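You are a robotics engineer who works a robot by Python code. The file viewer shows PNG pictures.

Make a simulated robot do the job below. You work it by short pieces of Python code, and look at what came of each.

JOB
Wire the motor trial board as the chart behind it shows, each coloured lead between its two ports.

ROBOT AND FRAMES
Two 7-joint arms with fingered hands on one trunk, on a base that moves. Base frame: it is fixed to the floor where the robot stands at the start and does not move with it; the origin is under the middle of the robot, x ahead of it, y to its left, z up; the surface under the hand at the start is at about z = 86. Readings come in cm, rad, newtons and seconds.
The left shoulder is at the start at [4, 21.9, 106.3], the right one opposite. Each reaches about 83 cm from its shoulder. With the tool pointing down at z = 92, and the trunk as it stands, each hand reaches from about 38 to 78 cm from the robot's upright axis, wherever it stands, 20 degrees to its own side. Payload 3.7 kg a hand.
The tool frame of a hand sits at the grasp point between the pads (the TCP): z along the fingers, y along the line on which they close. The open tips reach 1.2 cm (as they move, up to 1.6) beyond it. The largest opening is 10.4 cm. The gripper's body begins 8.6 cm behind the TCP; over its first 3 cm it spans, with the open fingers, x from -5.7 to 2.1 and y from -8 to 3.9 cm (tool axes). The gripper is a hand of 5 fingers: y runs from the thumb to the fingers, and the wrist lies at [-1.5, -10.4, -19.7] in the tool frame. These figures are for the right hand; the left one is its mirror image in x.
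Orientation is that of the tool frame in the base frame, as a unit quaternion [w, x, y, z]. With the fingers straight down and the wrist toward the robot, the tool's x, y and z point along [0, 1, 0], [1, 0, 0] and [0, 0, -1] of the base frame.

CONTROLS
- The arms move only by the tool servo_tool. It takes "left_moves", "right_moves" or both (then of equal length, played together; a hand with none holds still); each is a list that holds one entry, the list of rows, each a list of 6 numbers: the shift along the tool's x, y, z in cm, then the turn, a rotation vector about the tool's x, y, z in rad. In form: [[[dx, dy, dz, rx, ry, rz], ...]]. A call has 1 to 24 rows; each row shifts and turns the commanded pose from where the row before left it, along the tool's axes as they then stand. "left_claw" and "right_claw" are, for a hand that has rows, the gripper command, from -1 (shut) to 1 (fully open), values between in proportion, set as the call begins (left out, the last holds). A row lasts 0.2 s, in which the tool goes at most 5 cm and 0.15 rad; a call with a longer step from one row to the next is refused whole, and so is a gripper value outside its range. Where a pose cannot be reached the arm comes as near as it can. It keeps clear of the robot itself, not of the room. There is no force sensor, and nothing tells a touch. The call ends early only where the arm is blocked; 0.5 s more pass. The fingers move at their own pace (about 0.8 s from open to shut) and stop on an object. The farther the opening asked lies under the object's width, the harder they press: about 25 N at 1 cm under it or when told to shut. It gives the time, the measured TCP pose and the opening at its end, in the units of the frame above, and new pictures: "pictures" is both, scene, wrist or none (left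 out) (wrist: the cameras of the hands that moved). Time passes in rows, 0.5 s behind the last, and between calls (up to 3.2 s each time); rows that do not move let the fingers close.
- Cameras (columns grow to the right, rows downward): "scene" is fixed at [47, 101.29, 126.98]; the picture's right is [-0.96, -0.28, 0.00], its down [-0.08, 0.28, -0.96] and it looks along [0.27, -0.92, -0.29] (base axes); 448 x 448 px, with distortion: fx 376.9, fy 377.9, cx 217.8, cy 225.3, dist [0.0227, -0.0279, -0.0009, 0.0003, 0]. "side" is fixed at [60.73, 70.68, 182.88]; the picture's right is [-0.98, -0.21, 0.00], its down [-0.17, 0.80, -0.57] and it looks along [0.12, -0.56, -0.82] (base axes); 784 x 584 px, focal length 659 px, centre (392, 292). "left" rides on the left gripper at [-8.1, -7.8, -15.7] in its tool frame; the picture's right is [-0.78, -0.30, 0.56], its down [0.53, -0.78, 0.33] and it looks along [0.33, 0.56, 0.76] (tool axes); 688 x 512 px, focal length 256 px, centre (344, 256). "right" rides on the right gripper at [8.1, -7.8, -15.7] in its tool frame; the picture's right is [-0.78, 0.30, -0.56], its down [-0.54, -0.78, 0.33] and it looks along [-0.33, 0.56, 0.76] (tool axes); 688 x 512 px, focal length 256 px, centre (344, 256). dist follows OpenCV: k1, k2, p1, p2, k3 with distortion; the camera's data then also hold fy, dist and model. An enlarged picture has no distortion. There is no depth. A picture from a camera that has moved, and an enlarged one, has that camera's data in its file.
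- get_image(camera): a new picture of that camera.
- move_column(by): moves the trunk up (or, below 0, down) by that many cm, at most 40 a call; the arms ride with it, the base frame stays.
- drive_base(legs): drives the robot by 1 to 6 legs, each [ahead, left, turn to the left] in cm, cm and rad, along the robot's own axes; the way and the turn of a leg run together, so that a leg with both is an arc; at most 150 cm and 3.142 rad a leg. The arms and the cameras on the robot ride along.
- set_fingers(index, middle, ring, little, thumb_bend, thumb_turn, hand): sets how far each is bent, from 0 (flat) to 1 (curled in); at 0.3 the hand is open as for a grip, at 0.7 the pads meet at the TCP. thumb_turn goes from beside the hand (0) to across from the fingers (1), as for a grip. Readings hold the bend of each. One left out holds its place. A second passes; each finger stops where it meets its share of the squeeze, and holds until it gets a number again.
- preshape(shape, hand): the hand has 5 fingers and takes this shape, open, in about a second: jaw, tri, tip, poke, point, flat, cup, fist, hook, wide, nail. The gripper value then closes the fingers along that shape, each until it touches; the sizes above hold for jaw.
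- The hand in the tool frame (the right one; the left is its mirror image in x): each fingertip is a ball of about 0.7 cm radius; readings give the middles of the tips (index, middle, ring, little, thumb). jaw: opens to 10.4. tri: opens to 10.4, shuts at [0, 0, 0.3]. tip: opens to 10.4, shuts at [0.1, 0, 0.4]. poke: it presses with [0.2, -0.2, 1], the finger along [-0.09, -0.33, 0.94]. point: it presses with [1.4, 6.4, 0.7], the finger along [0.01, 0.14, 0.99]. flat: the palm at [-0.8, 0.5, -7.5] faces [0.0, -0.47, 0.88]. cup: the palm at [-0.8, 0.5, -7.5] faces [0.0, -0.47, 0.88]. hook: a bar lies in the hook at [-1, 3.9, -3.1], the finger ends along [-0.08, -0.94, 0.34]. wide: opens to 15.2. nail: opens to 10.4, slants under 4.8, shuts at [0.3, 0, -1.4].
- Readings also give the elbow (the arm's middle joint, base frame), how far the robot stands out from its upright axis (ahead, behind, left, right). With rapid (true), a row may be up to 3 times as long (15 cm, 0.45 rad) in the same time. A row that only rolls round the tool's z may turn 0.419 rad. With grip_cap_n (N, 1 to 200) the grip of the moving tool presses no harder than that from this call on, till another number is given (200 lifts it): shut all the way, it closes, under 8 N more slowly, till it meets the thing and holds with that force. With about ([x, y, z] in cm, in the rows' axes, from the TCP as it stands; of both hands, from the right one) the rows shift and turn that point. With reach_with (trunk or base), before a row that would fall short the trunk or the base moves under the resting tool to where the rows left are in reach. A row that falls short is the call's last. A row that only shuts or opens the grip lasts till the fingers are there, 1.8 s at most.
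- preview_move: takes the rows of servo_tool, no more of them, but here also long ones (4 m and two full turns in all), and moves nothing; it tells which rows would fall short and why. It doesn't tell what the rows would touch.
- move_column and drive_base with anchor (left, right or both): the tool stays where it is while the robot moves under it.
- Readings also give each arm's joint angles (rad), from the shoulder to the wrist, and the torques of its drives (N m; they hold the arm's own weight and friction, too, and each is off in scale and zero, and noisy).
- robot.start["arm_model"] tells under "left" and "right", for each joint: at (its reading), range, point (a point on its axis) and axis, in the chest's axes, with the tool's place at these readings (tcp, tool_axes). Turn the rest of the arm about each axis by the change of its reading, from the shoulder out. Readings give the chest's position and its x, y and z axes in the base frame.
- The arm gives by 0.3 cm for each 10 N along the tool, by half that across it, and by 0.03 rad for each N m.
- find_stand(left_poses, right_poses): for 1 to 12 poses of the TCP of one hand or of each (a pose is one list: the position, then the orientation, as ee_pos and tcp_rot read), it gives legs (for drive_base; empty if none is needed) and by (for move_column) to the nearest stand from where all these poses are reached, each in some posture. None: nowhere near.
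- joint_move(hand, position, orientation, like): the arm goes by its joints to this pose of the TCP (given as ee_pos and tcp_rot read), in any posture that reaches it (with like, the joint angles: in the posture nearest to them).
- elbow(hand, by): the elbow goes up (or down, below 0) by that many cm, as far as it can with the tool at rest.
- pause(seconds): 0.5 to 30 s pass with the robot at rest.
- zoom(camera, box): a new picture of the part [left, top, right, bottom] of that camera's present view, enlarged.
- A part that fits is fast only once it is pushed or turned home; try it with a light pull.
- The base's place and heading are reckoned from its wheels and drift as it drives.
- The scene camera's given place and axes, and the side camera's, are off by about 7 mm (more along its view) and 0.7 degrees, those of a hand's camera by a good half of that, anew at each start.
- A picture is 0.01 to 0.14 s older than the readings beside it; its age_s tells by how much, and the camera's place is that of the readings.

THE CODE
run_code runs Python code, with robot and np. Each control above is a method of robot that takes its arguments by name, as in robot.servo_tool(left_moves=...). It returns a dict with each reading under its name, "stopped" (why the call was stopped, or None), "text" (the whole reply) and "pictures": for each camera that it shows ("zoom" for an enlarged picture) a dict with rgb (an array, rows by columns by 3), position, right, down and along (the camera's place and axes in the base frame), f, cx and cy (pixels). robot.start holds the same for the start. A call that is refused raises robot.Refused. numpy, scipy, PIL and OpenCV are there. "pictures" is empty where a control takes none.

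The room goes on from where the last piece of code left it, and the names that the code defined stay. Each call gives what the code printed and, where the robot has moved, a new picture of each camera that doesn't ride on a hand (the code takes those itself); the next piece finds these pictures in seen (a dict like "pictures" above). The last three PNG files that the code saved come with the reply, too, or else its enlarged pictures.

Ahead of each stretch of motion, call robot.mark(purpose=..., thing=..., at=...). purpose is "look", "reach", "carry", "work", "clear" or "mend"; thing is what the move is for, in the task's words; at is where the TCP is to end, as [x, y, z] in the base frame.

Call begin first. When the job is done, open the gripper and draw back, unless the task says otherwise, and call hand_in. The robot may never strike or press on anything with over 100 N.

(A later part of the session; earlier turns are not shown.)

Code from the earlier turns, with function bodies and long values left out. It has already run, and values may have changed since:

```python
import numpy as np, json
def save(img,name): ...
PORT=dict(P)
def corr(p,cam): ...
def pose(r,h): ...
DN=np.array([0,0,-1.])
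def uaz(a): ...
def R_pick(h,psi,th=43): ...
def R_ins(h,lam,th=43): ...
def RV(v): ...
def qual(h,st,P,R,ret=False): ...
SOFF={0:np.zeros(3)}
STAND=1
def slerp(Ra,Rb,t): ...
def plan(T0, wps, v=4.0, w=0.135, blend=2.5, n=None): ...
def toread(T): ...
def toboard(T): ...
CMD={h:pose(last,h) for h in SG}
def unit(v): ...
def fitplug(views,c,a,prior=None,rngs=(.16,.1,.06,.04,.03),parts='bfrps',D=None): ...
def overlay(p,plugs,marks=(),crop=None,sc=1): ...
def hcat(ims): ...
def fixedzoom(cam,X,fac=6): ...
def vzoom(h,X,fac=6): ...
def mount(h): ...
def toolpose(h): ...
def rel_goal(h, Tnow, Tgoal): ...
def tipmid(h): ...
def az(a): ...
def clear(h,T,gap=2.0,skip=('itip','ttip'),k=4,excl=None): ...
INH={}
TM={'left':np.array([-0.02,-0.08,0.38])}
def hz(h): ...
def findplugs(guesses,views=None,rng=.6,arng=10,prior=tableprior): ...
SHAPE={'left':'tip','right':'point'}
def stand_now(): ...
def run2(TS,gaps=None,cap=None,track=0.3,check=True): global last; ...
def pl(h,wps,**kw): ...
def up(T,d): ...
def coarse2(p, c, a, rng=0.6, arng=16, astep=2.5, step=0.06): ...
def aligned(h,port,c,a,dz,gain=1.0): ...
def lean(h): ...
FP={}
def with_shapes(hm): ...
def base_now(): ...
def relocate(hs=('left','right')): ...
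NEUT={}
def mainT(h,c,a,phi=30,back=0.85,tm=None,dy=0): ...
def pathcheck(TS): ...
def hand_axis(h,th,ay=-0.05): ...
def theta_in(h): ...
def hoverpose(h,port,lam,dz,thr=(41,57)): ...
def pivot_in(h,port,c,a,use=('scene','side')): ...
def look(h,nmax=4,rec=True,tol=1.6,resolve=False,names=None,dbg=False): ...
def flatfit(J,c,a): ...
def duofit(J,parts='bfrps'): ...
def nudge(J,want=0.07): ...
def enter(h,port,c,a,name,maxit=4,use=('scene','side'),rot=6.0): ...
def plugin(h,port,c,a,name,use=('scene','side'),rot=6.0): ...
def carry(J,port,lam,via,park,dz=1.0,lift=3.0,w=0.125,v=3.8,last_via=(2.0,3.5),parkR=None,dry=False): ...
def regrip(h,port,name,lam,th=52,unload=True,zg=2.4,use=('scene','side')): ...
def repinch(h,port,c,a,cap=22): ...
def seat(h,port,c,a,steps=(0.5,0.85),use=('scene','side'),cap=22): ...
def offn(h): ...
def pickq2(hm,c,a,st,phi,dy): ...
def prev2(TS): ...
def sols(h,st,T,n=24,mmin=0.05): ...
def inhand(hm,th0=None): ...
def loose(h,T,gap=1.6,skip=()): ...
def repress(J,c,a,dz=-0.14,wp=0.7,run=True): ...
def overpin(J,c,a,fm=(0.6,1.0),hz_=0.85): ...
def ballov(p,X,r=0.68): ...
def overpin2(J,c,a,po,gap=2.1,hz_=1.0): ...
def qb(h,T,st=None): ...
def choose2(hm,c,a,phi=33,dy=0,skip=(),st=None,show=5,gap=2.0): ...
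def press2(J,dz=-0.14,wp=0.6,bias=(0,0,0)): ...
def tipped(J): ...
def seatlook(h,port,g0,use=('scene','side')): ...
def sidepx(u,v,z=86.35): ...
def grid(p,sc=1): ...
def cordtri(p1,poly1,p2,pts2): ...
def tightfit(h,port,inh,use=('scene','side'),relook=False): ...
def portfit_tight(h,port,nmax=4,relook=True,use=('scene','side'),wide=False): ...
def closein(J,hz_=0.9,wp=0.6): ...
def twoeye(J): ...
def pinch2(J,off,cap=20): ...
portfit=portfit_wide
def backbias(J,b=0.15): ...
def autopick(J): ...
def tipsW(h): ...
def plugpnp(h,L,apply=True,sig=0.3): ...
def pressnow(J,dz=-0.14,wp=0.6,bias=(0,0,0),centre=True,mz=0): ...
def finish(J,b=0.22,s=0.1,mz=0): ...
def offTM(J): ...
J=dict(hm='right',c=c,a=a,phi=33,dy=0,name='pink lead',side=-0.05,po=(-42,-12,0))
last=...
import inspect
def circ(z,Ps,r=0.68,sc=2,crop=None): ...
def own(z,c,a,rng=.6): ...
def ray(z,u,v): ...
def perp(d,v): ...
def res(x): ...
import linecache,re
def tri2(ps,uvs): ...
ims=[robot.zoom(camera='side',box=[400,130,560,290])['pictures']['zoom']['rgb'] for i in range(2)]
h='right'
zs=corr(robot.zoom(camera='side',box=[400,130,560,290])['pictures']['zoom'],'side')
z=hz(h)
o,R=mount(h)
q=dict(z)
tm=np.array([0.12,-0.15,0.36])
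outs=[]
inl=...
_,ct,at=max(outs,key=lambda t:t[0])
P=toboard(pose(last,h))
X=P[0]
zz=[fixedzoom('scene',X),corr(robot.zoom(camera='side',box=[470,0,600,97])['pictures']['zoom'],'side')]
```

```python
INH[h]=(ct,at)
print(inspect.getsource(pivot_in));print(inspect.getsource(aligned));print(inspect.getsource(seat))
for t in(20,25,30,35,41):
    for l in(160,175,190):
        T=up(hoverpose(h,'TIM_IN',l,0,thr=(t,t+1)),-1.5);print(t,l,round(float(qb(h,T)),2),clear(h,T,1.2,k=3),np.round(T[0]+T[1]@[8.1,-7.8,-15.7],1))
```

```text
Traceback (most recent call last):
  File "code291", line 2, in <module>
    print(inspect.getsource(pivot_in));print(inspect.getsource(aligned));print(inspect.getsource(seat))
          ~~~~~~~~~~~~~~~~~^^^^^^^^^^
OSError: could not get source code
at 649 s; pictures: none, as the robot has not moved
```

```python
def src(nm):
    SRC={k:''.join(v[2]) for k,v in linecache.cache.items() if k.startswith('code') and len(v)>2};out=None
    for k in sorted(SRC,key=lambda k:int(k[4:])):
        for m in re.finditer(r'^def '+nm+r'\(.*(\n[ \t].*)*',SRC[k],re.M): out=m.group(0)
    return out
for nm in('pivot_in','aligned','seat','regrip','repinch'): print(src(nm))
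for t in(20,25,30,35,41):
    for l in(160,175,190):
        T=up(hoverpose(h,'TIM_IN',l,0,thr=(t,t+1)),-1.5);print(t,l,round(float(qb(h,T)),2),clear(h,T,1.2,k=3),np.round(T[0]+T[1]@[8.1,-7.8,-15.7],1))
```

```text
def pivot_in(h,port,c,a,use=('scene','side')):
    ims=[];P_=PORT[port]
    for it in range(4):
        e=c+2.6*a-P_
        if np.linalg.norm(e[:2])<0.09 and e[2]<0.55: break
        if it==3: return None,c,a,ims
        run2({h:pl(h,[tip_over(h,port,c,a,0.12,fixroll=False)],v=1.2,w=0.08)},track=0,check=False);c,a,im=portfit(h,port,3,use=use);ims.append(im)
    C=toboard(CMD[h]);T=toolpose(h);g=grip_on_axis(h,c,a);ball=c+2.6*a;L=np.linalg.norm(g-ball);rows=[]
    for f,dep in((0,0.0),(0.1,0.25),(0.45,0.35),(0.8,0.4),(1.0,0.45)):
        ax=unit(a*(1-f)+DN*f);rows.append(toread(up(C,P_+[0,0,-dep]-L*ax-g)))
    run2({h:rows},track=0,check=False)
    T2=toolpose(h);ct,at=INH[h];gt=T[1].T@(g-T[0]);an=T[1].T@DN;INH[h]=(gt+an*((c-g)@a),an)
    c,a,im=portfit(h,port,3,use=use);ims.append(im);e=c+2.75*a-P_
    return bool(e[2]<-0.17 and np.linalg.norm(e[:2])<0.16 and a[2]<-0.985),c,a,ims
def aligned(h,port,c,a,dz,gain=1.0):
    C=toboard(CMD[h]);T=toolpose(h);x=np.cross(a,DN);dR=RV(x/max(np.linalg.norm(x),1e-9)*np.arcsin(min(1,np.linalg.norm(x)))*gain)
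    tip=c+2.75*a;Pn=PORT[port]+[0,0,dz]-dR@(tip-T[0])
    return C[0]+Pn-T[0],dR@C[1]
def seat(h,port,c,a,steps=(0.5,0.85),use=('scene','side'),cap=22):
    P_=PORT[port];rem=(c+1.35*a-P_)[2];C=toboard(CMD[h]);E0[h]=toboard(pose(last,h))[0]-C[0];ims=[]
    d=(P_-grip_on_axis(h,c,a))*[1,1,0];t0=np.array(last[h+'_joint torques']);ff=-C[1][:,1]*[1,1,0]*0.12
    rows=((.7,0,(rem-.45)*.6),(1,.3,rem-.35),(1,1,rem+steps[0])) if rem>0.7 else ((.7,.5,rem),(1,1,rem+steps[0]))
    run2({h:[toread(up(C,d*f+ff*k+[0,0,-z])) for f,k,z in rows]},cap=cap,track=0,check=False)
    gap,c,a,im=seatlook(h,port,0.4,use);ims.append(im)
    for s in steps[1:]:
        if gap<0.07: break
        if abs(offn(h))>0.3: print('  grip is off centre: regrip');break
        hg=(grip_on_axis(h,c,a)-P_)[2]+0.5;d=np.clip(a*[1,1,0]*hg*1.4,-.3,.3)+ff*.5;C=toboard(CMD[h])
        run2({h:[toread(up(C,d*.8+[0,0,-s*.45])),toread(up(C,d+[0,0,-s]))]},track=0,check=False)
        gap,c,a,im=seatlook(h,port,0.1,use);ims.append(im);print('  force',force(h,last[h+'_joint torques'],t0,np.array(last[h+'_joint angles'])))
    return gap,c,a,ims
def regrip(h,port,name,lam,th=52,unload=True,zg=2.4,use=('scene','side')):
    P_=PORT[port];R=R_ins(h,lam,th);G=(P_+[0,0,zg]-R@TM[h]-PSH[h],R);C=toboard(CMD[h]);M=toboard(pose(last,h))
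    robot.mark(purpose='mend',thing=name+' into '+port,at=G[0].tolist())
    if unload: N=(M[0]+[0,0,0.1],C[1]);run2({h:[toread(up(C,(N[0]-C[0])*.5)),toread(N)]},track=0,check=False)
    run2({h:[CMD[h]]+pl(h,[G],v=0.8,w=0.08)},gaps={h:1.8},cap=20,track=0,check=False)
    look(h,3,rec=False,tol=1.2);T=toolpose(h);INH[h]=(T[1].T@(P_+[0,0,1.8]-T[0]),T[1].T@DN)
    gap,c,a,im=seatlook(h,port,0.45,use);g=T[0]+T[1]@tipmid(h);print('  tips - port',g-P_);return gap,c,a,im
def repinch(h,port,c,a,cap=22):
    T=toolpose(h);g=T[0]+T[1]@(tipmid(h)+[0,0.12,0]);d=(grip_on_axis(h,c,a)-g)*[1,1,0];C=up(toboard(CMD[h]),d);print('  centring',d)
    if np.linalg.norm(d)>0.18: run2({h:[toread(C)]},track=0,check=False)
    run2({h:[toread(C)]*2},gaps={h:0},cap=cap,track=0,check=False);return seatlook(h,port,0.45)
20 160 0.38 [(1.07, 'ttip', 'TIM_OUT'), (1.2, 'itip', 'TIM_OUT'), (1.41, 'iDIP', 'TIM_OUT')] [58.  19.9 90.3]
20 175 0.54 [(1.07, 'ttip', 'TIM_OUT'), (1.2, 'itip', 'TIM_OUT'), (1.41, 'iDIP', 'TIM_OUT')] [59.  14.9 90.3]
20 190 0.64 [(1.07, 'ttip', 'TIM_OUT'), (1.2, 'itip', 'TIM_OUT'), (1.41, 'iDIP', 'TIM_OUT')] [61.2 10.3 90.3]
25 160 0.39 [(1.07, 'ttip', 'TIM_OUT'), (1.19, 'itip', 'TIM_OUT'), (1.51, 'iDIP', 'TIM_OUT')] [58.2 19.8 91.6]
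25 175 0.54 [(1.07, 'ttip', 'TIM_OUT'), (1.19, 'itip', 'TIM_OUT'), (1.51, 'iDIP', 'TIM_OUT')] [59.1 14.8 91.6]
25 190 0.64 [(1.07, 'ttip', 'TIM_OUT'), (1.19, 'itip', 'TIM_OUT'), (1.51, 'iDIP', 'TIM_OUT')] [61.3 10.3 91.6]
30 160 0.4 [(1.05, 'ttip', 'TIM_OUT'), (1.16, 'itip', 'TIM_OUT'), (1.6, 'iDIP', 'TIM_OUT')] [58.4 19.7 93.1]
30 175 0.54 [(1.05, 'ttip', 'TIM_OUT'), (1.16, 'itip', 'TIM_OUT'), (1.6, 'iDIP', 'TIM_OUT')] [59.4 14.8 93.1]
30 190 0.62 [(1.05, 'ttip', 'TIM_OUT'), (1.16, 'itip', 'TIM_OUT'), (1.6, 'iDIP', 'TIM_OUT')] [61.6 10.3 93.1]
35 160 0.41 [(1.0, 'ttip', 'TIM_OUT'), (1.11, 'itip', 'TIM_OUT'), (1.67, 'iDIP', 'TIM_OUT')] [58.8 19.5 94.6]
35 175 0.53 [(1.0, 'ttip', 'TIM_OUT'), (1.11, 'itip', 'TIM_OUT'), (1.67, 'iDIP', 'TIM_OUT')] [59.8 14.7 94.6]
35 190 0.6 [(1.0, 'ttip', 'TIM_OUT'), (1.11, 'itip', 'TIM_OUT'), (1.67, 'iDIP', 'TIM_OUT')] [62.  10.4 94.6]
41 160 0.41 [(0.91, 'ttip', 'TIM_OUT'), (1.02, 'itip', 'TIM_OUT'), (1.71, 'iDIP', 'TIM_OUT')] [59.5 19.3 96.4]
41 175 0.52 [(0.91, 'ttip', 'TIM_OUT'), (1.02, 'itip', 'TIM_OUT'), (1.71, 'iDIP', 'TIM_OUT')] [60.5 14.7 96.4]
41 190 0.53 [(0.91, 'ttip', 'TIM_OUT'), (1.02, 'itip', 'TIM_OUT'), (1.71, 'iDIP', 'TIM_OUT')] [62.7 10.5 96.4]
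at 649 s; pictures: none, as the robot has not moved
```

```python
hoverpose.__defaults__=((32,57),)
ok=carry(J,'TIM_IN',168,via=[((57.8,2,133),.08),((59.8,6,126),.18),((65,14,113),.55),((71.5,19.5,102),.9)],park=None,lift=0,v=2.8)
if ok:
    c,a,im=portfit('right','TIM_IN');save(im,'a.png')
```

```text
clear at seat [(1.08, 'ttip', 'TIM_OUT'), (1.27, 'itip', 'TIM_OUT'), (1.79, 'iDIP', 'TIM_OUT')] q 0.53
rows 22
  hands apart min [11.9 11.9] at [18 17] room {'right': ((3.51, 'ttip', 'TIM_OUT'), 21)}
right t 653.8 at [77.69 21.53 95.1 ] err [-0.04 -0.06  0.06] [-0.25 -0.34  0.11] gap 0.68 q [ 1.52  0.08 -2.03  1.13  0.25 -0.63  0.58] chest z 121.02
tips [0.18 0.89 0.42] [ 0.26 -1.2   0.4 ] apart 2.09
look right 1 -> 3 shift [-0.01  0.1  -0.16] [-0.1   0.03  0.  ] rms 0.59
in hand [0.62 0.06 0.73] [0.93 0.1  0.35] th 21 off [-0.07  0.17  0.14] along 0.51 [0.59 0.67 0.31] 
 tip-port [0.13 0.35 0.92] axis [-0.15  0.18 -0.97]
at 654 s; pictures: scene, side, a.png
```

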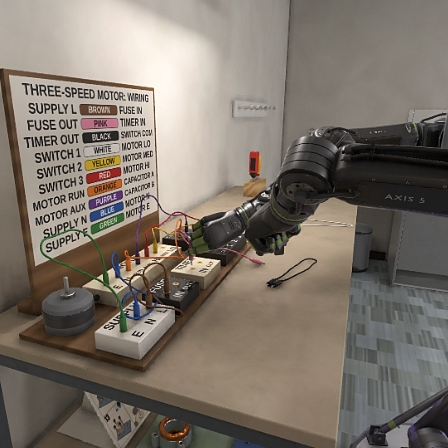

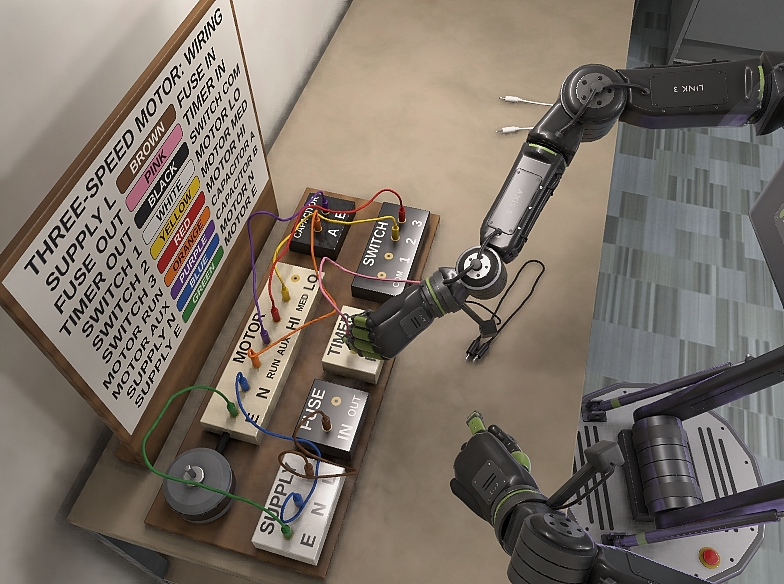

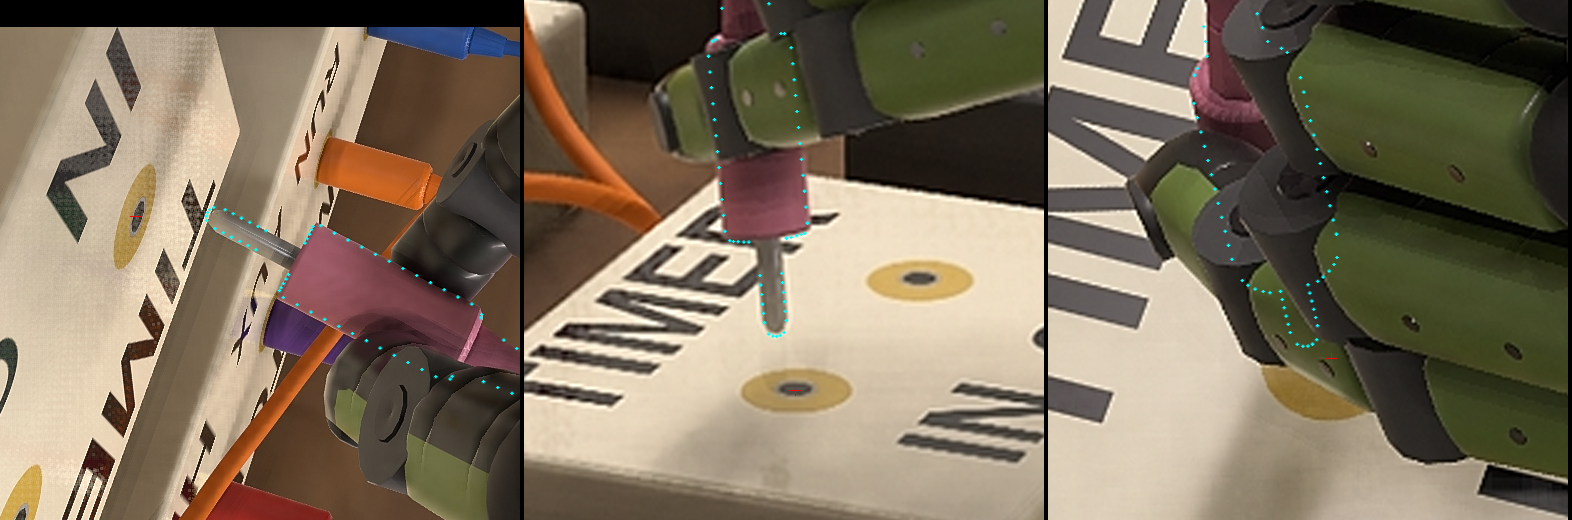

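```python
def aligned2(h,port,c,a,dz,at_):
    C=toboard(CMD[h]);T=toolpose(h);x=np.cross(a,at_);dR=RV(unit(x)*np.arcsin(min(1,np.linalg.norm(x))))
    tip=c+2.75*a;Pn=PORT[port]+[0,0,dz]-dR@(tip-T[0]);return C[0]+Pn-T[0],dR@C[1]
A=aligned2(h,'TIM_IN',c,a,0.3,unit(DN+0.075*uaz(168)+0.02*uaz(78)));print(clear(h,up(A,-1.8),1.2,k=3),qb(h,A))
robot.mark(purpose='work',thing='pink lead into TIMER IN',at=A[0].tolist())
run2({h:pl(h,[A],v=1.5,w=0.07)},track=0,check=False)
c,a,im=portfit(h,'TIM_IN',3,use=('scene',));save(im,'a.png')
save(robot.zoom(camera='scene',box=[200,215,320,335])['pictures']['zoom']['rgb'],'b.png')
```

```text
[(1.23, 'itip', 'TIM_OUT'), (1.37, 'ttip', 'TIM_OUT'), (1.46, 'iDIP', 'TIM_OUT')] 0.49573643554781827
right t 655.3 at [77.42 21.83 94.62] err [0.15 0.09 0.15] [ 0.03  0.08 -0.34] gap 0.8 q [ 1.48  0.03 -2.03  1.1   0.24 -0.73  0.45] chest z 121.45
look right 1 -> 3 shift [-0.15  0.11 -0.14] [-0.03  0.03  0.03] rms 0.64
in hand [0.52 0.   0.74] [0.93 0.02 0.36] th 21 off [-0.09  0.17  0.23] along 0.44 [0.59 0.7 ] 
 tip-port [-0.03 -0.3   0.43] axis [-0.08 -0.05 -1.  ]
at 655 s; pictures: scene, side, a.png, b.png
```

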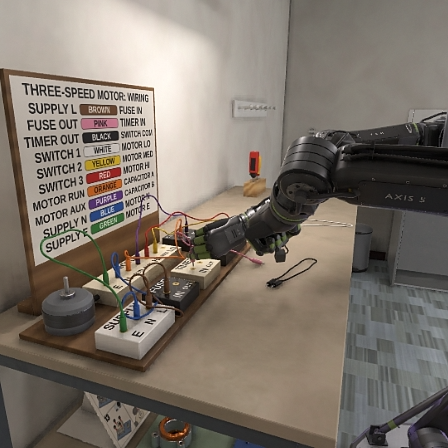

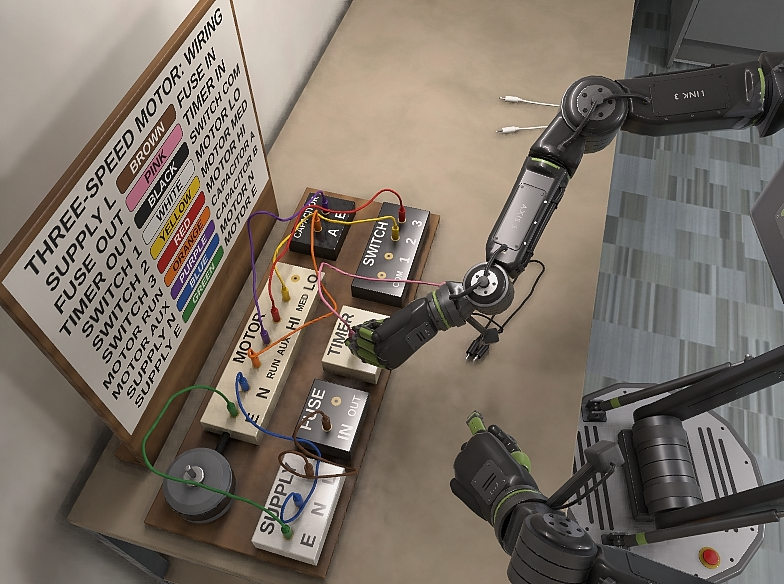

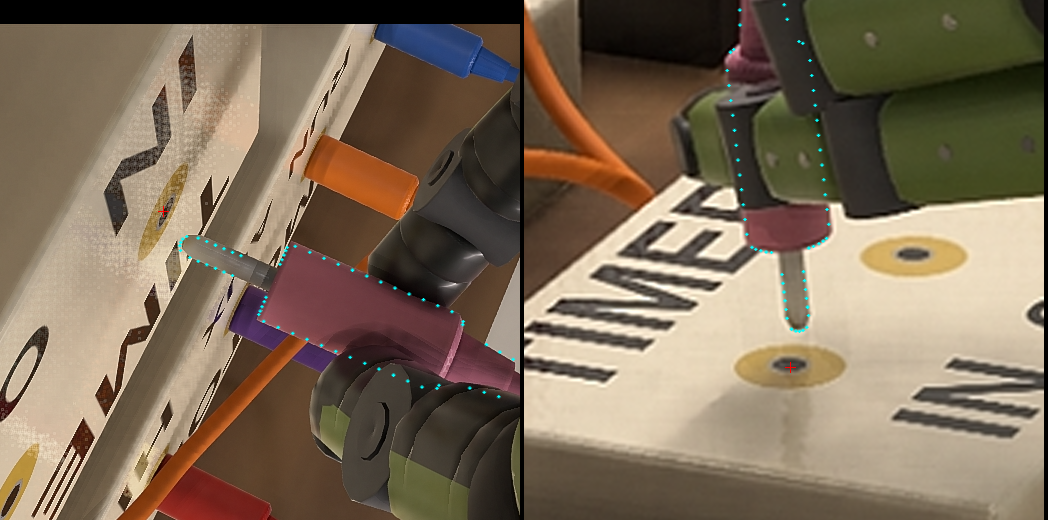

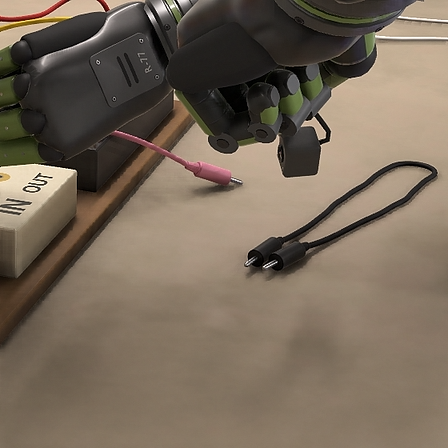

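```python
ok,c,a=plugin(h,'TIM_IN',c,a,'pink lead',use=('scene',),rot=9)
```

```text
right t 656.7 at [77.53 22.03 94.31] err [ 0.24 -0.01  0.06] [ 0.03  0.08 -0.34] gap 0.82 q [ 1.48  0.02 -2.03  1.09  0.23 -0.72  0.45] chest z 121.45
look right 1 -> 3 shift [-0.06  0.09 -0.17] [-0.05  0.01 -0.05] rms 0.42
in hand [ 0.52 -0.01  0.72] [0.93 0.01 0.36] th 21 off [-0.08  0.14  0.21] along 0.49 [0.62 0.72] 
 tip-port [ 0.04 -0.11  0.21] axis [-0.08 -0.05 -1.  ]
right t 658.3 at [77.44 22.09 93.73] err [ 0.19 -0.02  0.14] [ 0.06 -0.18 -0.43] gap 0.82 q [ 1.46  0.01 -2.02  1.06  0.22 -0.72  0.45] chest z 121.37
look right 0 -> 3 shift [-0.15  0.13 -0.21] [-0.12  0.02 -0.05] rms 0.55
in hand [0.43 0.02 0.73] [0.94 0.   0.35] th 20 off [-0.1   0.17  0.26] along 0.41 [0.57 0.7 ] 
 tip-port [-0.    0.03 -0.32] axis [-0.1  -0.06 -0.99]
right t 659.4 at [77.22 21.97 92.68] err [0.3  0.2  0.66] [ 0.28 -0.52 -0.4 ] gap 0.65 q [ 1.43  0.02 -2.02  1.06  0.17 -0.72  0.48] chest z 121.31
look right 0 -> 0 shift [-0.06  0.14 -0.15] [0. 0. 0.] rms 0.00
  gap 0.21 top leans [1.4 2.9] [0.45 0.66] off [ 0.25  0.15 -0.01] along 0.28 read-cmd [0.3  0.2  0.66] fgap 0.65 | others [(np.float64(0.21), np.float64(0.45)), (np.float64(-0.02), np.float64(0.48)), (np.float64(0.21), np.float64(0.45)), (np.float64(0.21), np.float64(0.45)), (np.float64(0.51), np.float64(0.2)), (np.float64(0.51), np.float64(0.2)), (np.float64(0.83), np.float64(0.18))]
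right t 660.1 at [77.06 21.76 92.24] err [0.23 0.21 1.07] [ 0.44 -0.88 -0.25] gap 0.64 q [ 1.41  0.02 -2.02  1.06  0.14 -0.72  0.49] chest z 121.45
look right 0 -> 0 shift [-0.06  0.14 -0.15] [0. 0. 0.] rms 0.00
  gap -0.02 top leans [0.3 1.8] [0.55 0.66] off [ 0.25  0.05 -0.  ] along 0.17 read-cmd [0.23 0.21 1.07] fgap 0.64 | others [(np.float64(-0.02), np.float64(0.52)), (np.float64(-0.02), np.float64(0.55)), (np.float64(0.05), np.float64(0.36)), (np.float64(0.28), np.float64(0.34)), (np.float64(0.57), np.float64(0.23)), (np.float64(0.62), np.float64(0.18)), (np.float64(0.78), np.float64(0.25))]
  force [-0.2   2.82 16.08]
right t 661.0 at [77.07 21.85 92.57] err [ 0.2   0.07 -0.2 ] [ 0.08 -0.02 -0.43] gap 0.57 q [ 1.43  0.03 -2.01  1.08  0.18 -0.73  0.46] chest z 121.37
look right 0 -> 0 shift [-0.06  0.14 -0.15] [0. 0. 0.] rms 0.00
  gap 0.06 top leans [ 0.2 -0.8] [0.5  0.61] off [0.26 0.08 0.  ] along 0.36 read-cmd [ 0.2   0.07 -0.2 ] fgap 0.57 | others [(np.float64(0.08), np.float64(0.52)), (np.float64(0.06), np.float64(0.5)), (np.float64(0.08), np.float64(0.52)), (np.float64(0.34), np.float64(0.34)), (np.float64(0.36), np.float64(0.23)), (np.float64(0.47), np.float64(0.2)), (np.float64(0.81), np.float64(0.23))]
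entered True gap 0.06 ['CAP_B', 'M_AUX', 'M_RUN', 'CAP_A', 'SUP_E', 'M_E', 'SW_2', 'M_MED', 'SUP_N', 'M_N', 'FUSE_IN', 'SUP_L', 'SW_3', 'M_HI', 'TIM_IN']
at 661 s; pictures: scene, side, a.png
```

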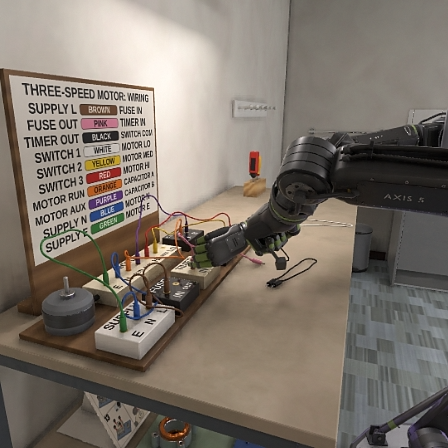

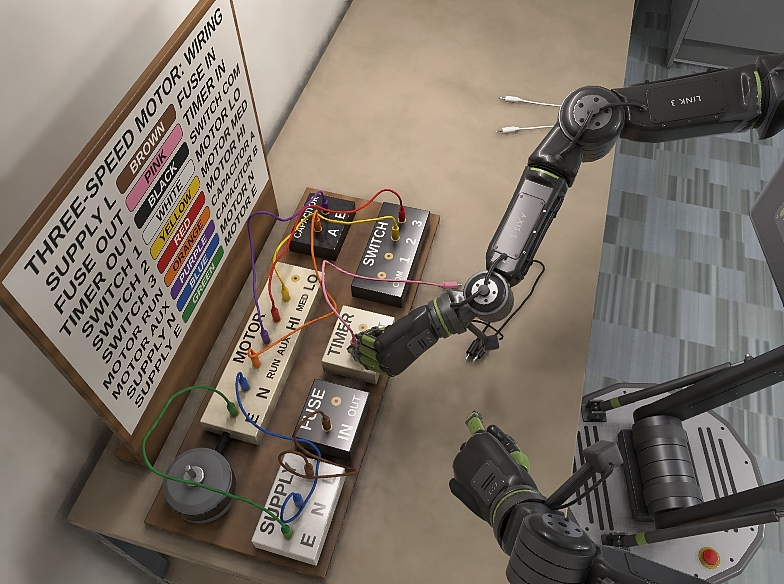

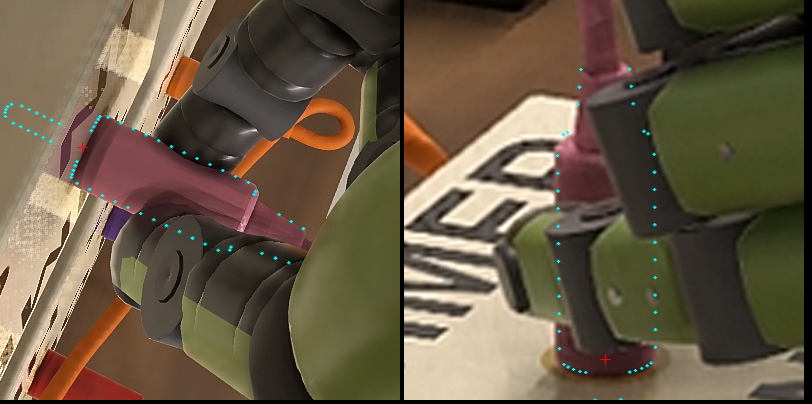

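```python
g=sidepx(450,285);print(g)
out,im=findplugs([(g[0],g[1],-172)],rng=1.0,arng=25);save(im,'a.png');c2,a2=out[0];FP['pink']=[(c2,a2)]
z=robot.zoom(camera='side',box=[290,220,520,392])['pictures']['zoom'];save(z['rgb'],'b.png')
for phi in(20,33):
  for dy in(0,10,20):
    Tm=mainT('left',c2,a2,phi,dy=dy);sv=dict(SHAPE);with_shapes('left');print('left',phi,dy,round(float(qb('left',Tm)),2),clear('left',Tm,2,k=2));SHAPE.update(sv)
for phi in(20,33):
  for dy in(0,-10,-20):
    Tm=mainT('right',c2,a2,phi,dy=dy);print('right',phi,dy,round(float(qb('right',Tm)),2),clear('right',Tm,2,k=2))
```

```text
[64.97  2.58 86.35]
plug [65.08  2.63 86.31] -166.0 [0.54 0.36]
left 20 0 -1.0 [(-0.79, 'lPIP', 'SW_3'), (0.33, 'lDIP', 'SW_3')]
left 20 10 -1.0 [(-0.61, 'lPIP', 'SW_3'), (0.42, 'rPIP', 'SW_3')]
left 20 20 0.01 [(-0.26, 'lPIP', 'SW_3'), (0.45, 'rPIP', 'SW_3')]
left 33 0 -1.0 [(-1.26, 'lPIP', 'SW_3'), (-0.26, 'lDIP', 'SW_3')]
left 33 10 -1.0 [(-1.05, 'lPIP', 'SW_3'), (-0.22, 'lMCP', 'SW_3')]
left 33 20 -1.0 [(-0.65, 'lPIP', 'SW_3'), (-0.22, 'lMCP', 'SW_3')]
right 20 0 -1.0 [(0.05, 'lPIP', 'SW_3'), (0.12, 'lDIP', 'SW_3')]
right 20 -10 0.19 [(-0.42, 'lPIP', 'SW_3'), (-0.03, 'lDIP', 'SW_3')]
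right 20 -20 0.43 [(-0.71, 'lPIP', 'SW_3'), (-0.02, 'lDIP', 'SW_3')]
right 33 0 -1.0 [(-0.47, 'lDIP', 'SW_3'), (-0.43, 'lPIP', 'SW_3')]
right 33 -10 -1.0 [(-0.91, 'lPIP', 'SW_3'), (-0.65, 'lDIP', 'SW_3')]
right 33 -20 -1.0 [(-1.21, 'lPIP', 'SW_3'), (-0.64, 'lDIP', 'SW_3')]
at 661 s; pictures: a.png, b.png
```

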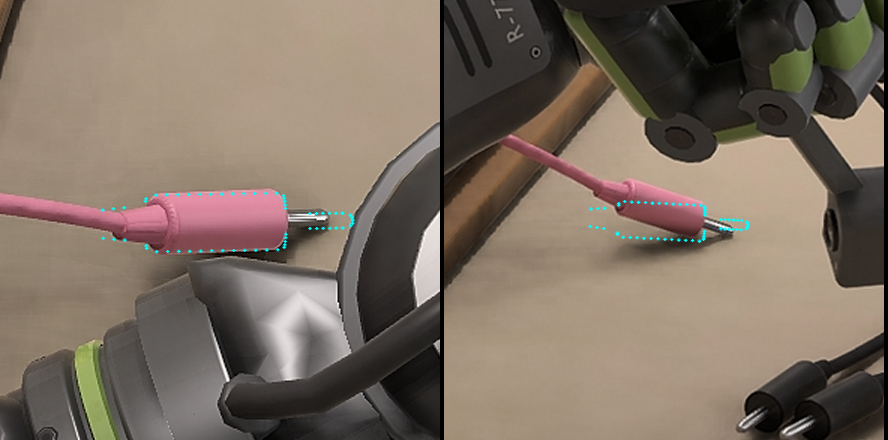

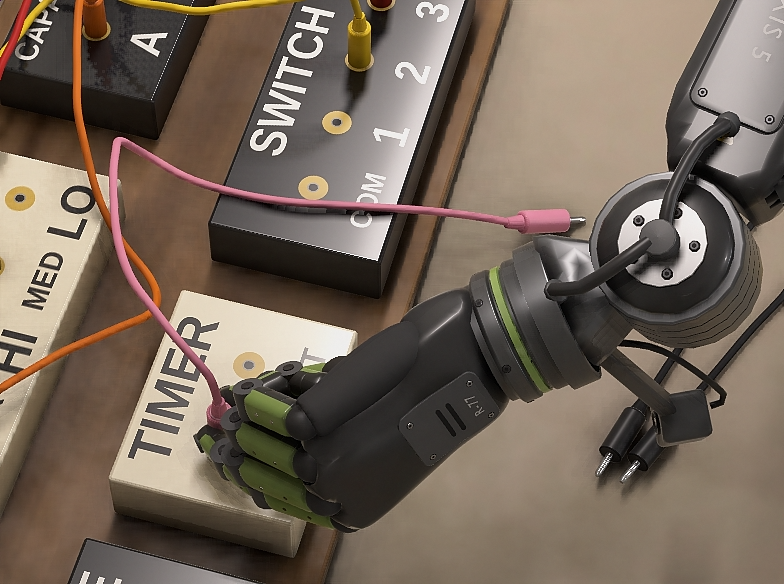

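```python
vs=[fixedzoom('side',c2),fixedzoom('scene',c2)]
a3=unit(uaz(-166)*np.cos(.4)+DN*np.sin(.4));c3=np.array([65,2.9,86.9])
best=None
for dz in(-.2,0,.2):
    for dx in(-.3,0,.3):
        r_=fitplug(vs,c3+[dx,0,dz],a3,rngs=(.3,.2,.12,.08,.05,.03))
        if best is None or r_[2].sum()>best[2].sum(): best=r_
c3,a3,inl=best;print(c3,a3,az(a3),np.degrees(np.arcsin(-a3[2])),inl,'tip',c3+2.75*a3);save(hcat([overlay(p,[(c3,a3)],crop=(c3,220),sc=1.5) for p in vs]),'a.png')
def directT(h,c,a,phi,dy=0,back=0.75): R=R_pick(h,az(a)+dy,phi);return c-back*a-R@TM[h],R
sv=dict(SHAPE)
for hh,dys in(('left',(0,10,20,30)),('right',(0,-10,-20))):
    with_shapes(hh)
    for phi in(0,8,16,24):
        print(hh,phi,[(dy,round(float(qb(hh,directT(hh,c3,a3,phi,dy))),2),clear(hh,directT(hh,c3,a3,phi,dy),2,k=1)[0][:2]) for dy in dys])
SHAPE.update(sv)
for hd in(12,20,28,36):
    st=(9.5,4.6,hd,15);print(hd,[(l,t,round(float(qual('right',st,PORT['FUSE_OUT']+[0,0,2.3],R_ins('right',l,t))),2)) for l in(160,175,190,205) for t in(30,45)])
```

```text
[65.05  3.07 86.91] [-0.78 -0.48 -0.4 ] -148.52496167466788 23.37638579402628 [0.74 0.97] tip [62.89  1.75 85.82]
left 0 [(0, 0.44, (1.41, 'lPIP')), (10, 0.46, (1.66, 'lPIP')), (20, 0.47, (1.88, 'rPIP')), (30, 0.46, (1.98, 'iDIP'))]
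left 8 [(0, 0.38, (0.6, 'lPIP')), (10, 0.44, (0.93, 'lPIP')), (20, 0.48, (1.41, 'lPIP')), (30, 0.49, (1.71, 'rPIP'))]
left 16 [(0, 0.17, (-0.1, 'lPIP')), (10, 0.4, (0.34, 'lPIP')), (20, 0.47, (0.94, 'lPIP')), (30, 0.51, (1.42, 'rPIP'))]
left 24 [(0, -1.0, (-0.44, 'lPIP')), (10, 0.21, (0.06, 'lPIP')), (20, 0.45, (0.71, 'lPIP')), (30, 0.52, (1.23, 'rPIP'))]
right 0 [(0, 0.47, (2.06, 'iDIP')), (-10, 0.61, (2.06, 'iDIP')), (-20, 0.74, (1.82, 'lPIP'))]
right 8 [(0, 0.13, (1.82, 'lDIP')), (-10, 0.35, (1.43, 'lPIP')), (-20, 0.52, (0.95, 'lPIP'))]
right 16 [(0, -1.0, (1.13, 'lDIP')), (-10, -1.0, (0.76, 'lDIP')), (-20, 0.2, (0.21, 'lPIP'))]
right 24 [(0, -1.0, (0.65, 'lDIP')), (-10, -1.0, (0.21, 'lDIP')), (-20, -1.0, (-0.19, 'lPIP'))]
12 [(160, 30, -1.0), (160, 45, -1.0), (175, 30, 0.2), (175, 45, -0.11), (190, 30, 0.26), (190, 45, -1.0), (205, 30, -0.01), (205, 45, -1.0)]
20 [(160, 30, 0.29), (160, 45, 0.29), (175, 30, 0.47), (175, 45, 0.42), (190, 30, 0.57), (190, 45, 0.38), (205, 30, 0.44), (205, 45, 0.15)]
28 [(160, 30, 0.55), (160, 45, 0.59), (175, 30, 0.7), (175, 45, 0.68), (190, 30, 0.79), (190, 45, 0.66), (205, 30, 0.69), (205, 45, 0.51)]
36 [(160, 30, 0.78), (160, 45, 0.82), (175, 30, 0.93), (175, 45, 0.89), (190, 30, 0.97), (190, 45, 0.86), (205, 30, 0.89), (205, 45, 0.75)]
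at 661 s; pictures: a.png
```

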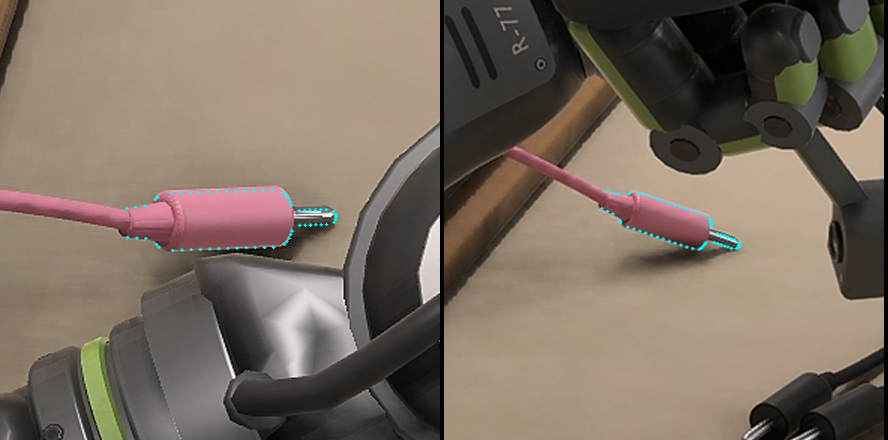

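```python
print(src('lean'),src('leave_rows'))
T=directT('right',c3,a3,7,-8);print(T[0],qb('right',T),clear('right',T,2,k=3),loose('right',T,2,skip=('pink',)))
N=NEUT['right'];W2=[(np.array([66.5,12,99.]),slerp(N[1],T[1],.5)),up(T,7.5),up(T,2.6)]
l=lean('right');W=[up(N,l*3.5+[0,0,.7]),up(N,l*6.5+[0,0,5.0])]+W2;W[1]=(W[1][0],slerp(N[1],T[1],.12))
TS={'right':[toread(N)]+plan(toread(N),[toread(w) for w in W],v=3.6,blend=1.2)};print(len(TS['right']));d,e=pathcheck(TS)
if d[0]>2 and e['right'][0][0]>0.5:
    robot.mark(purpose='reach',thing='pink lead',at=T[0].tolist())
    ok=run2(TS,gaps={'right':1.9},cap=20)
    if ok:
        look('right',4);vs=[vzoom('right',c3,6),fixedzoom('scene',c3),fixedzoom('side',c3)]
        cc,aa=coarse2(vs[0],c3,a3,.8,16);cc,aa,inl=fitplug(vs,cc,aa,rngs=(.2,.12,.08,.05,.03));print(cc,aa,az(aa),np.degrees(np.arcsin(-aa[2])),inl,cc+2.75*aa)
        save(hcat([overlay(p,[(cc,aa)],crop=(cc,230),sc=s) for p,s in zip(vs,(1,2,2))]),'a.png')
```

```text
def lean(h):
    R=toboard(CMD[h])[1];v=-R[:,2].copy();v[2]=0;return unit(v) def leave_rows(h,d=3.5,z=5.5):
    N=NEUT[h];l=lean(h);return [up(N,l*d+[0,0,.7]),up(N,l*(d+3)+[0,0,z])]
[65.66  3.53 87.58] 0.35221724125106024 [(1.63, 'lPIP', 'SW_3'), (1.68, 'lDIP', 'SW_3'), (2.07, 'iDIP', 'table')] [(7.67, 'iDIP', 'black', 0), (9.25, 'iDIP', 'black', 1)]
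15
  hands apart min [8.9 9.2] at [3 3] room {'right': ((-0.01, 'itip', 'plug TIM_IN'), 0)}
at 661 s; pictures: none, as the robot has not moved
```

```python
cl=[clear('right',toboard(t),1.9,k=1)[0] for t in TS['right']];print(cl)
def lookfree(h,c0,a0,cams=('scene','side'),rng=.8):
    look(h,4);vs=[vzoom(h,c0,6)]+[fixedzoom(k,c0) for k in cams]
    cc,aa=coarse2(vs[0],c0,a0,rng,16);cc,aa,inl=fitplug(vs,cc,aa,rngs=(.2,.12,.08,.05,.03));print(cc,aa,'az %.1f nose %.1f'%(az(aa),np.degrees(np.arcsin(-aa[2]))),inl,'tip',cc+2.75*aa)
    mk=[tipsW(h)[0],tipsW(h)[4]]
    save(hcat([overlay(p,[(cc,aa)],mk,crop=(cc,230),sc=s) for p,s in zip(vs,(1,2,2))]),'a.png');return cc,aa,inl
if min(x[0] for x in cl[2:])>0.2:
    robot.mark(purpose='reach',thing='pink lead',at=T[0].tolist())
    ok=run2(TS,gaps={'right':1.9},cap=20)
    if ok: cc,aa,inl=lookfree('right',c3,a3)
```

```text
[(0.19, 'itip', 'plug TIM_IN'), (1.32, 'itip', 'TIM_OUT'), (3.1, 'itip', 'TIM_OUT'), (5.77, 'itip', 'TIM_OUT'), (6.86, 'itip', 'TIM_OUT'), (7.67, 'itip', 'TIM_OUT'), (8.55, 'itip', 'TIM_OUT'), (9.15, 'ttip', 'SW_3'), (8.63, 'ttip', 'SW_3'), (7.96, 'ttip', 'SW_3'), (7.32, 'ttip', 'SW_3'), (6.71, 'ttip', 'SW_3'), (5.93, 'ttip', 'SW_3'), (4.64, 'ttip', 'SW_3'), (3.4, 'lPIP', 'SW_3')]
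right t 664.5 at [65.99  4.5  90.27] err [ 0.3   0.09 -0.06] [ 0.41 -0.32  0.01] gap 1.95 q [ 1.44  0.34 -1.77  0.75  2.34 -1.34 -1.5 ] chest z 121.35
look right 2 -> 3 shift [ 0.07  0.22 -0.  ] [ 0.06 -0.1  -0.14] rms 0.70
[65.13  3.02 86.9 ] [-0.77 -0.5  -0.39] az -147.0 nose 23.1 [0.52 0.89 0.39] tip [63.01  1.64 85.82]
at 664 s; pictures: scene, side, a.png
```

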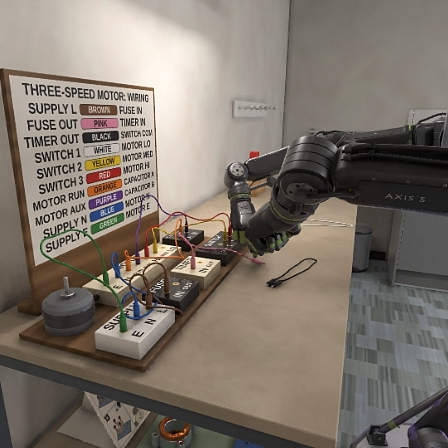

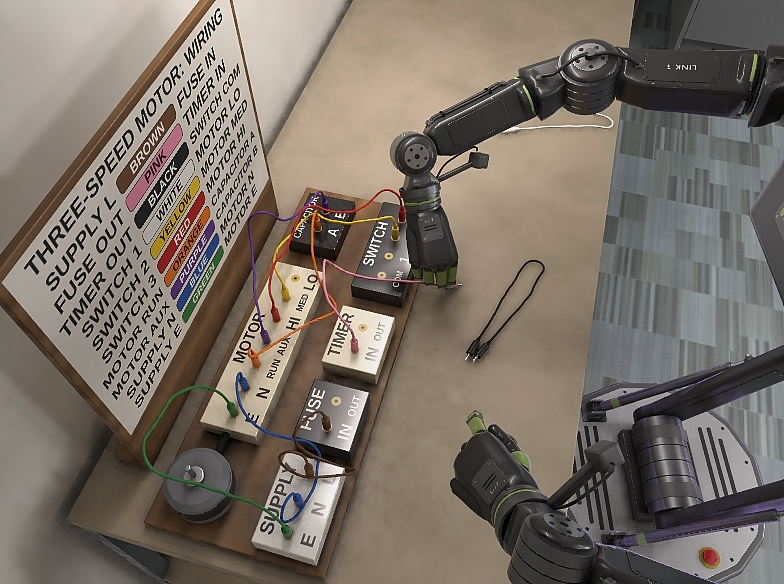

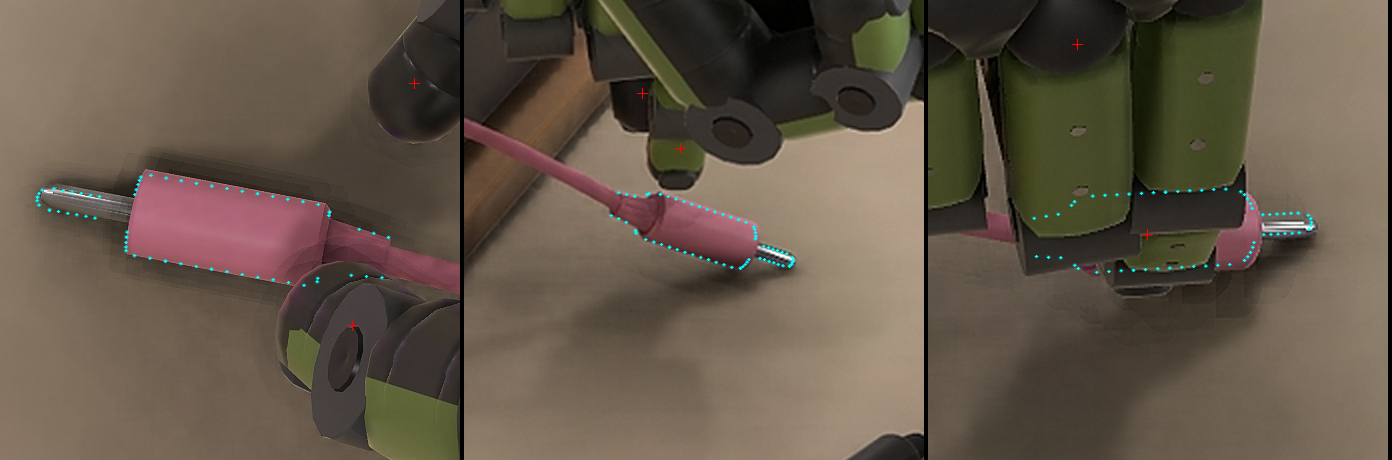

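```python
print(last['clock'],last['right_ee_pos'],cc,aa)
h='right';T=directT(h,cc,aa,7,-8,back=0.7);T=(cc-0.7*aa+[0,0,-0.03]-T[1]@(0.5*TM[h]+0.5*tipmid(h)),T[1]);G=rel_goal(h,toolpose(h),T);print(G[0],toboard(CMD[h])[0])
robot.mark(purpose='reach',thing='pink lead',at=T[0].tolist())
ok=run2({h:[toread(up(G,z)) for z in(1.8,0.8,0.2,0)]},track=0)
if ok:
    cc,aa,inl=lookfree(h,cc,aa,cams=('scene',),rng=.4);Tt=toolpose(h);e=cc-(Tt[0]+Tt[1]@tipmid(h));e2=cc-(Tt[0]+Tt[1]@TM[h]);print('off',e-(e@aa)*aa,'along',e@aa,'offTM',e2-(e2@aa)*aa,last['right_fingertips'])
```

```text
664.5 [65.99, 4.5, 90.27] [65.13  3.02 86.9 ] [-0.77 -0.5  -0.39]
[65.47  3.37 87.54] [65.75  3.56 90.16]
right t 665.6 at [65.54  4.31 87.7 ] err [0.04 0.07 0.01] [-0.17 -0.35 -0.05] gap 1.95 q [ 1.39  0.3  -1.76  0.69  2.32 -1.35 -1.55] chest z 121.35
look right 2 -> 2 shift [0.11 0.13 0.01] [ 0.11 -0.08 -0.13] rms 0.66
[65.16  3.07 86.89] [-0.78 -0.47 -0.42] az -149.0 nose 24.8 [0.67 0.51] tip [63.02  1.78 85.74]
off [ 0.09 -0.12 -0.04] along 0.7017908034095571 offTM [ 0.04 -0.06 -0.01] [[0.16, 1.69, 0.44], [-0.94, -0.38, -4.8], [-2.4, -0.77, -5.48], [-3.6, -0.8, -6.18], [-0.03, -1.7, 0.3]]
at 666 s; pictures: scene, side, a.png
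```

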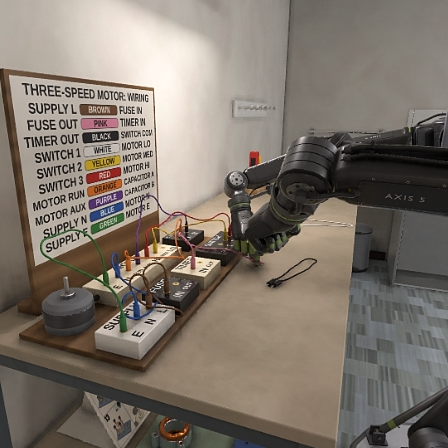

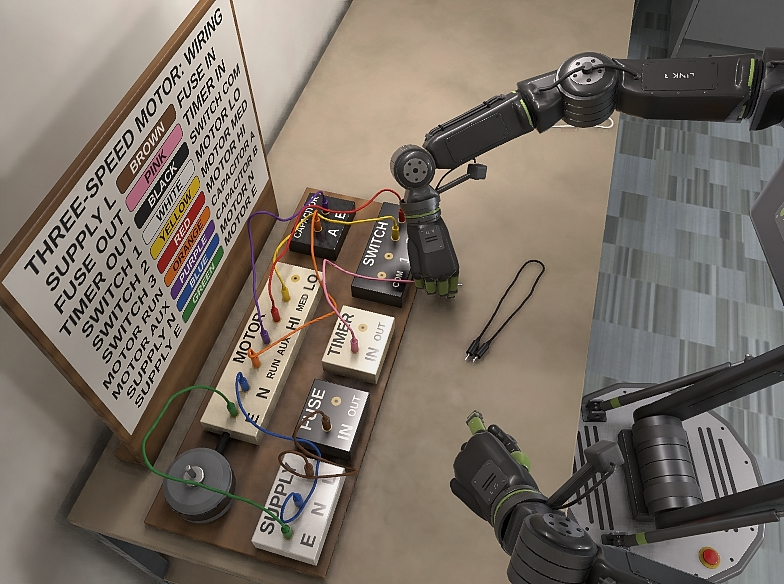

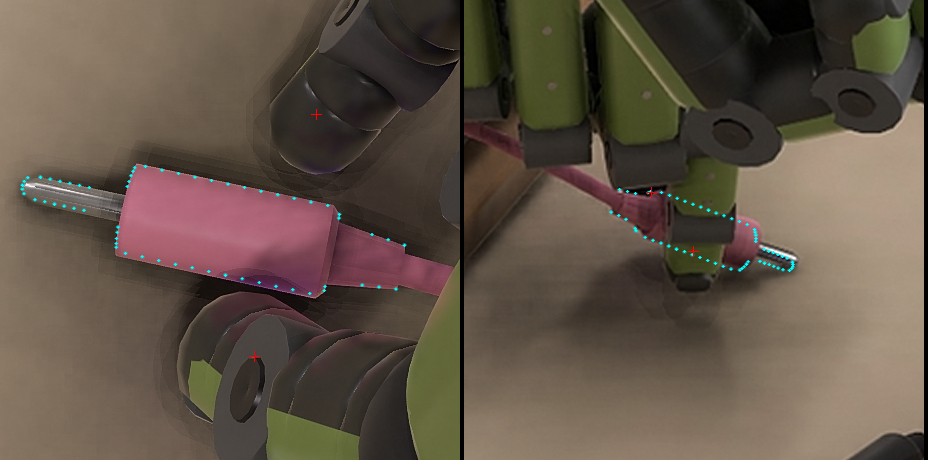

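```python
C=up(toboard(CMD[h]),[0.03,-0.05,-0.06]);robot.mark(purpose='reach',thing='pink lead',at=C[0].tolist())
run2({h:[toread(C)]*2},gaps={h:0},cap=20,track=0,check=False);f=np.array(last[h+'_fingertips']);ap=np.linalg.norm(f[0]-f[4]);print(f[0],f[4],ap)
if ap>1.8:
    robot.mark(purpose='carry',thing='pink lead',at=(C[0]+[0,0,2.5]).tolist())
    run2({h:[toread(up(C,z)) for z in(0.7,2.5)]},track=0,check=False);f=np.array(last[h+'_fingertips']);print(f[0],f[4],np.linalg.norm(f[0]-f[4]))
    im=inhand(h,31);save(im,'a.png')
```

```text
right t 668.1 at [65.57  4.08 87.6 ] err [ 0.04 -0.11 -0.03] [-0.17 -0.35 -0.05] gap 0.68 q [ 1.39  0.31 -1.76  0.7   2.32 -1.35 -1.55] chest z 121.35
[0.1  1.12 0.41] [ 0.04 -0.88  0.31] 2.0033971149025844
right t 668.9 at [65.5   4.02 90.1 ] err [-0.03 -0.18 -0.03] [-0.17 -0.35 -0.05] gap 0.68 q [ 1.44  0.35 -1.75  0.76  2.31 -1.36 -1.5 ] chest z 121.35
[0.1  1.12 0.41] [ 0.04 -0.88  0.31] 2.0033971149025844
in hand [0.58 0.11 0.63] [ 0.84 -0.08  0.53] th 32 along 0.57 off [ 0.03  0.03 -0.04] [0.62]
at 669 s; pictures: scene, side, a.png
```

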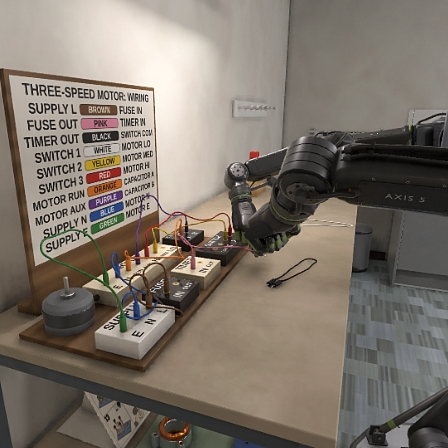

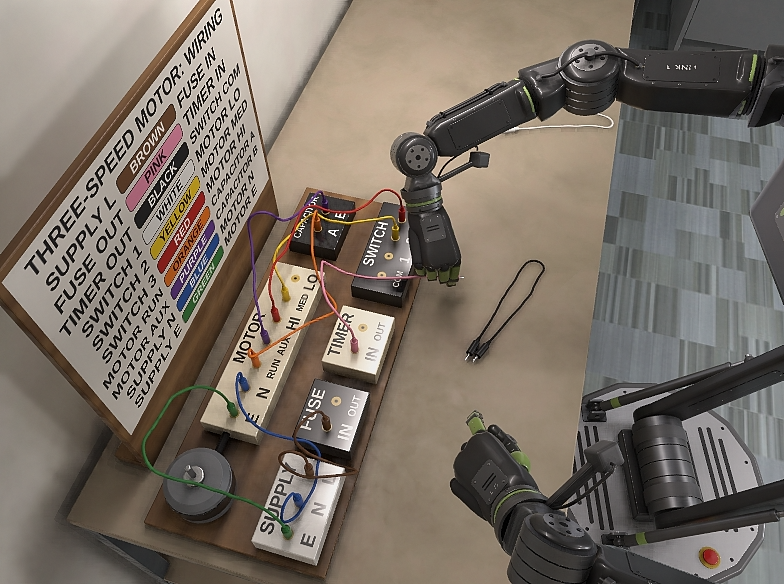

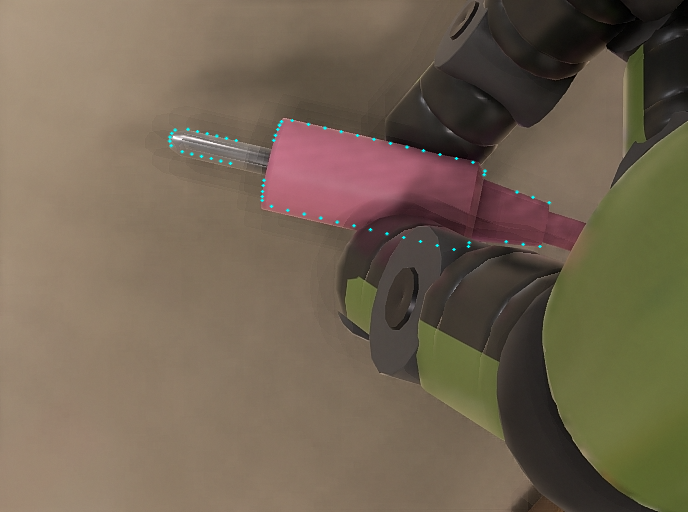

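```python
for l in(172,178,184,190,196):
    H=hoverpose(h,'FUSE_OUT',l,1.0);print(l,[round(float(qb(h,up(H,z))),2) for z in(0,-2.5,-3.6)],clear(h,up(H,-2.5),1.7,k=3))
J=dict(hm='right',name='pink lead')
carry(J,'FUSE_OUT',184,via=[((66,13,100),.35),((70,27,101),.8)],park=None,lift=3,v=3.4,dry=True,last_via=(2.0,3.0))
```

```text
172 [0.2, 0.16, 0.11] [(0.81, 'iDIP', 'plug FUSE_IN'), (0.94, 'ttip', 'FUSE_OUT'), (1.02, 'iDIP', 'plug FUSE_IN')]
178 [0.26, 0.22, 0.17] [(0.94, 'ttip', 'FUSE_OUT'), (1.04, 'iDIP', 'plug FUSE_IN'), (1.25, 'iDIP', 'plug FUSE_IN')]
184 [0.3, 0.24, 0.18] [(0.94, 'ttip', 'FUSE_OUT'), (1.27, 'itip', 'FUSE_OUT'), (1.3, 'iDIP', 'plug FUSE_IN')]
190 [0.3, 0.2, 0.15] [(0.94, 'ttip', 'FUSE_OUT'), (1.27, 'itip', 'FUSE_OUT'), (1.56, 'iDIP', 'plug FUSE_IN')]
196 [0.24, 0.12, 0.05] [(0.94, 'ttip', 'FUSE_OUT'), (1.27, 'itip', 'FUSE_OUT'), (1.7, 'itip', 'plug FUSE_IN')]
clear at seat [(1.07, 'ttip', 'FUSE_OUT'), (1.34, 'itip', 'FUSE_OUT'), (1.43, 'iDIP', 'plug FUSE_IN')] q 0.28
rows 13
  hands apart min [7.2 6.9] at [9 9] room {'right': ((1.87, 'iDIP', 'plug FUSE_IN'), 12)}
not run
at 669 s; pictures: scene, side
```

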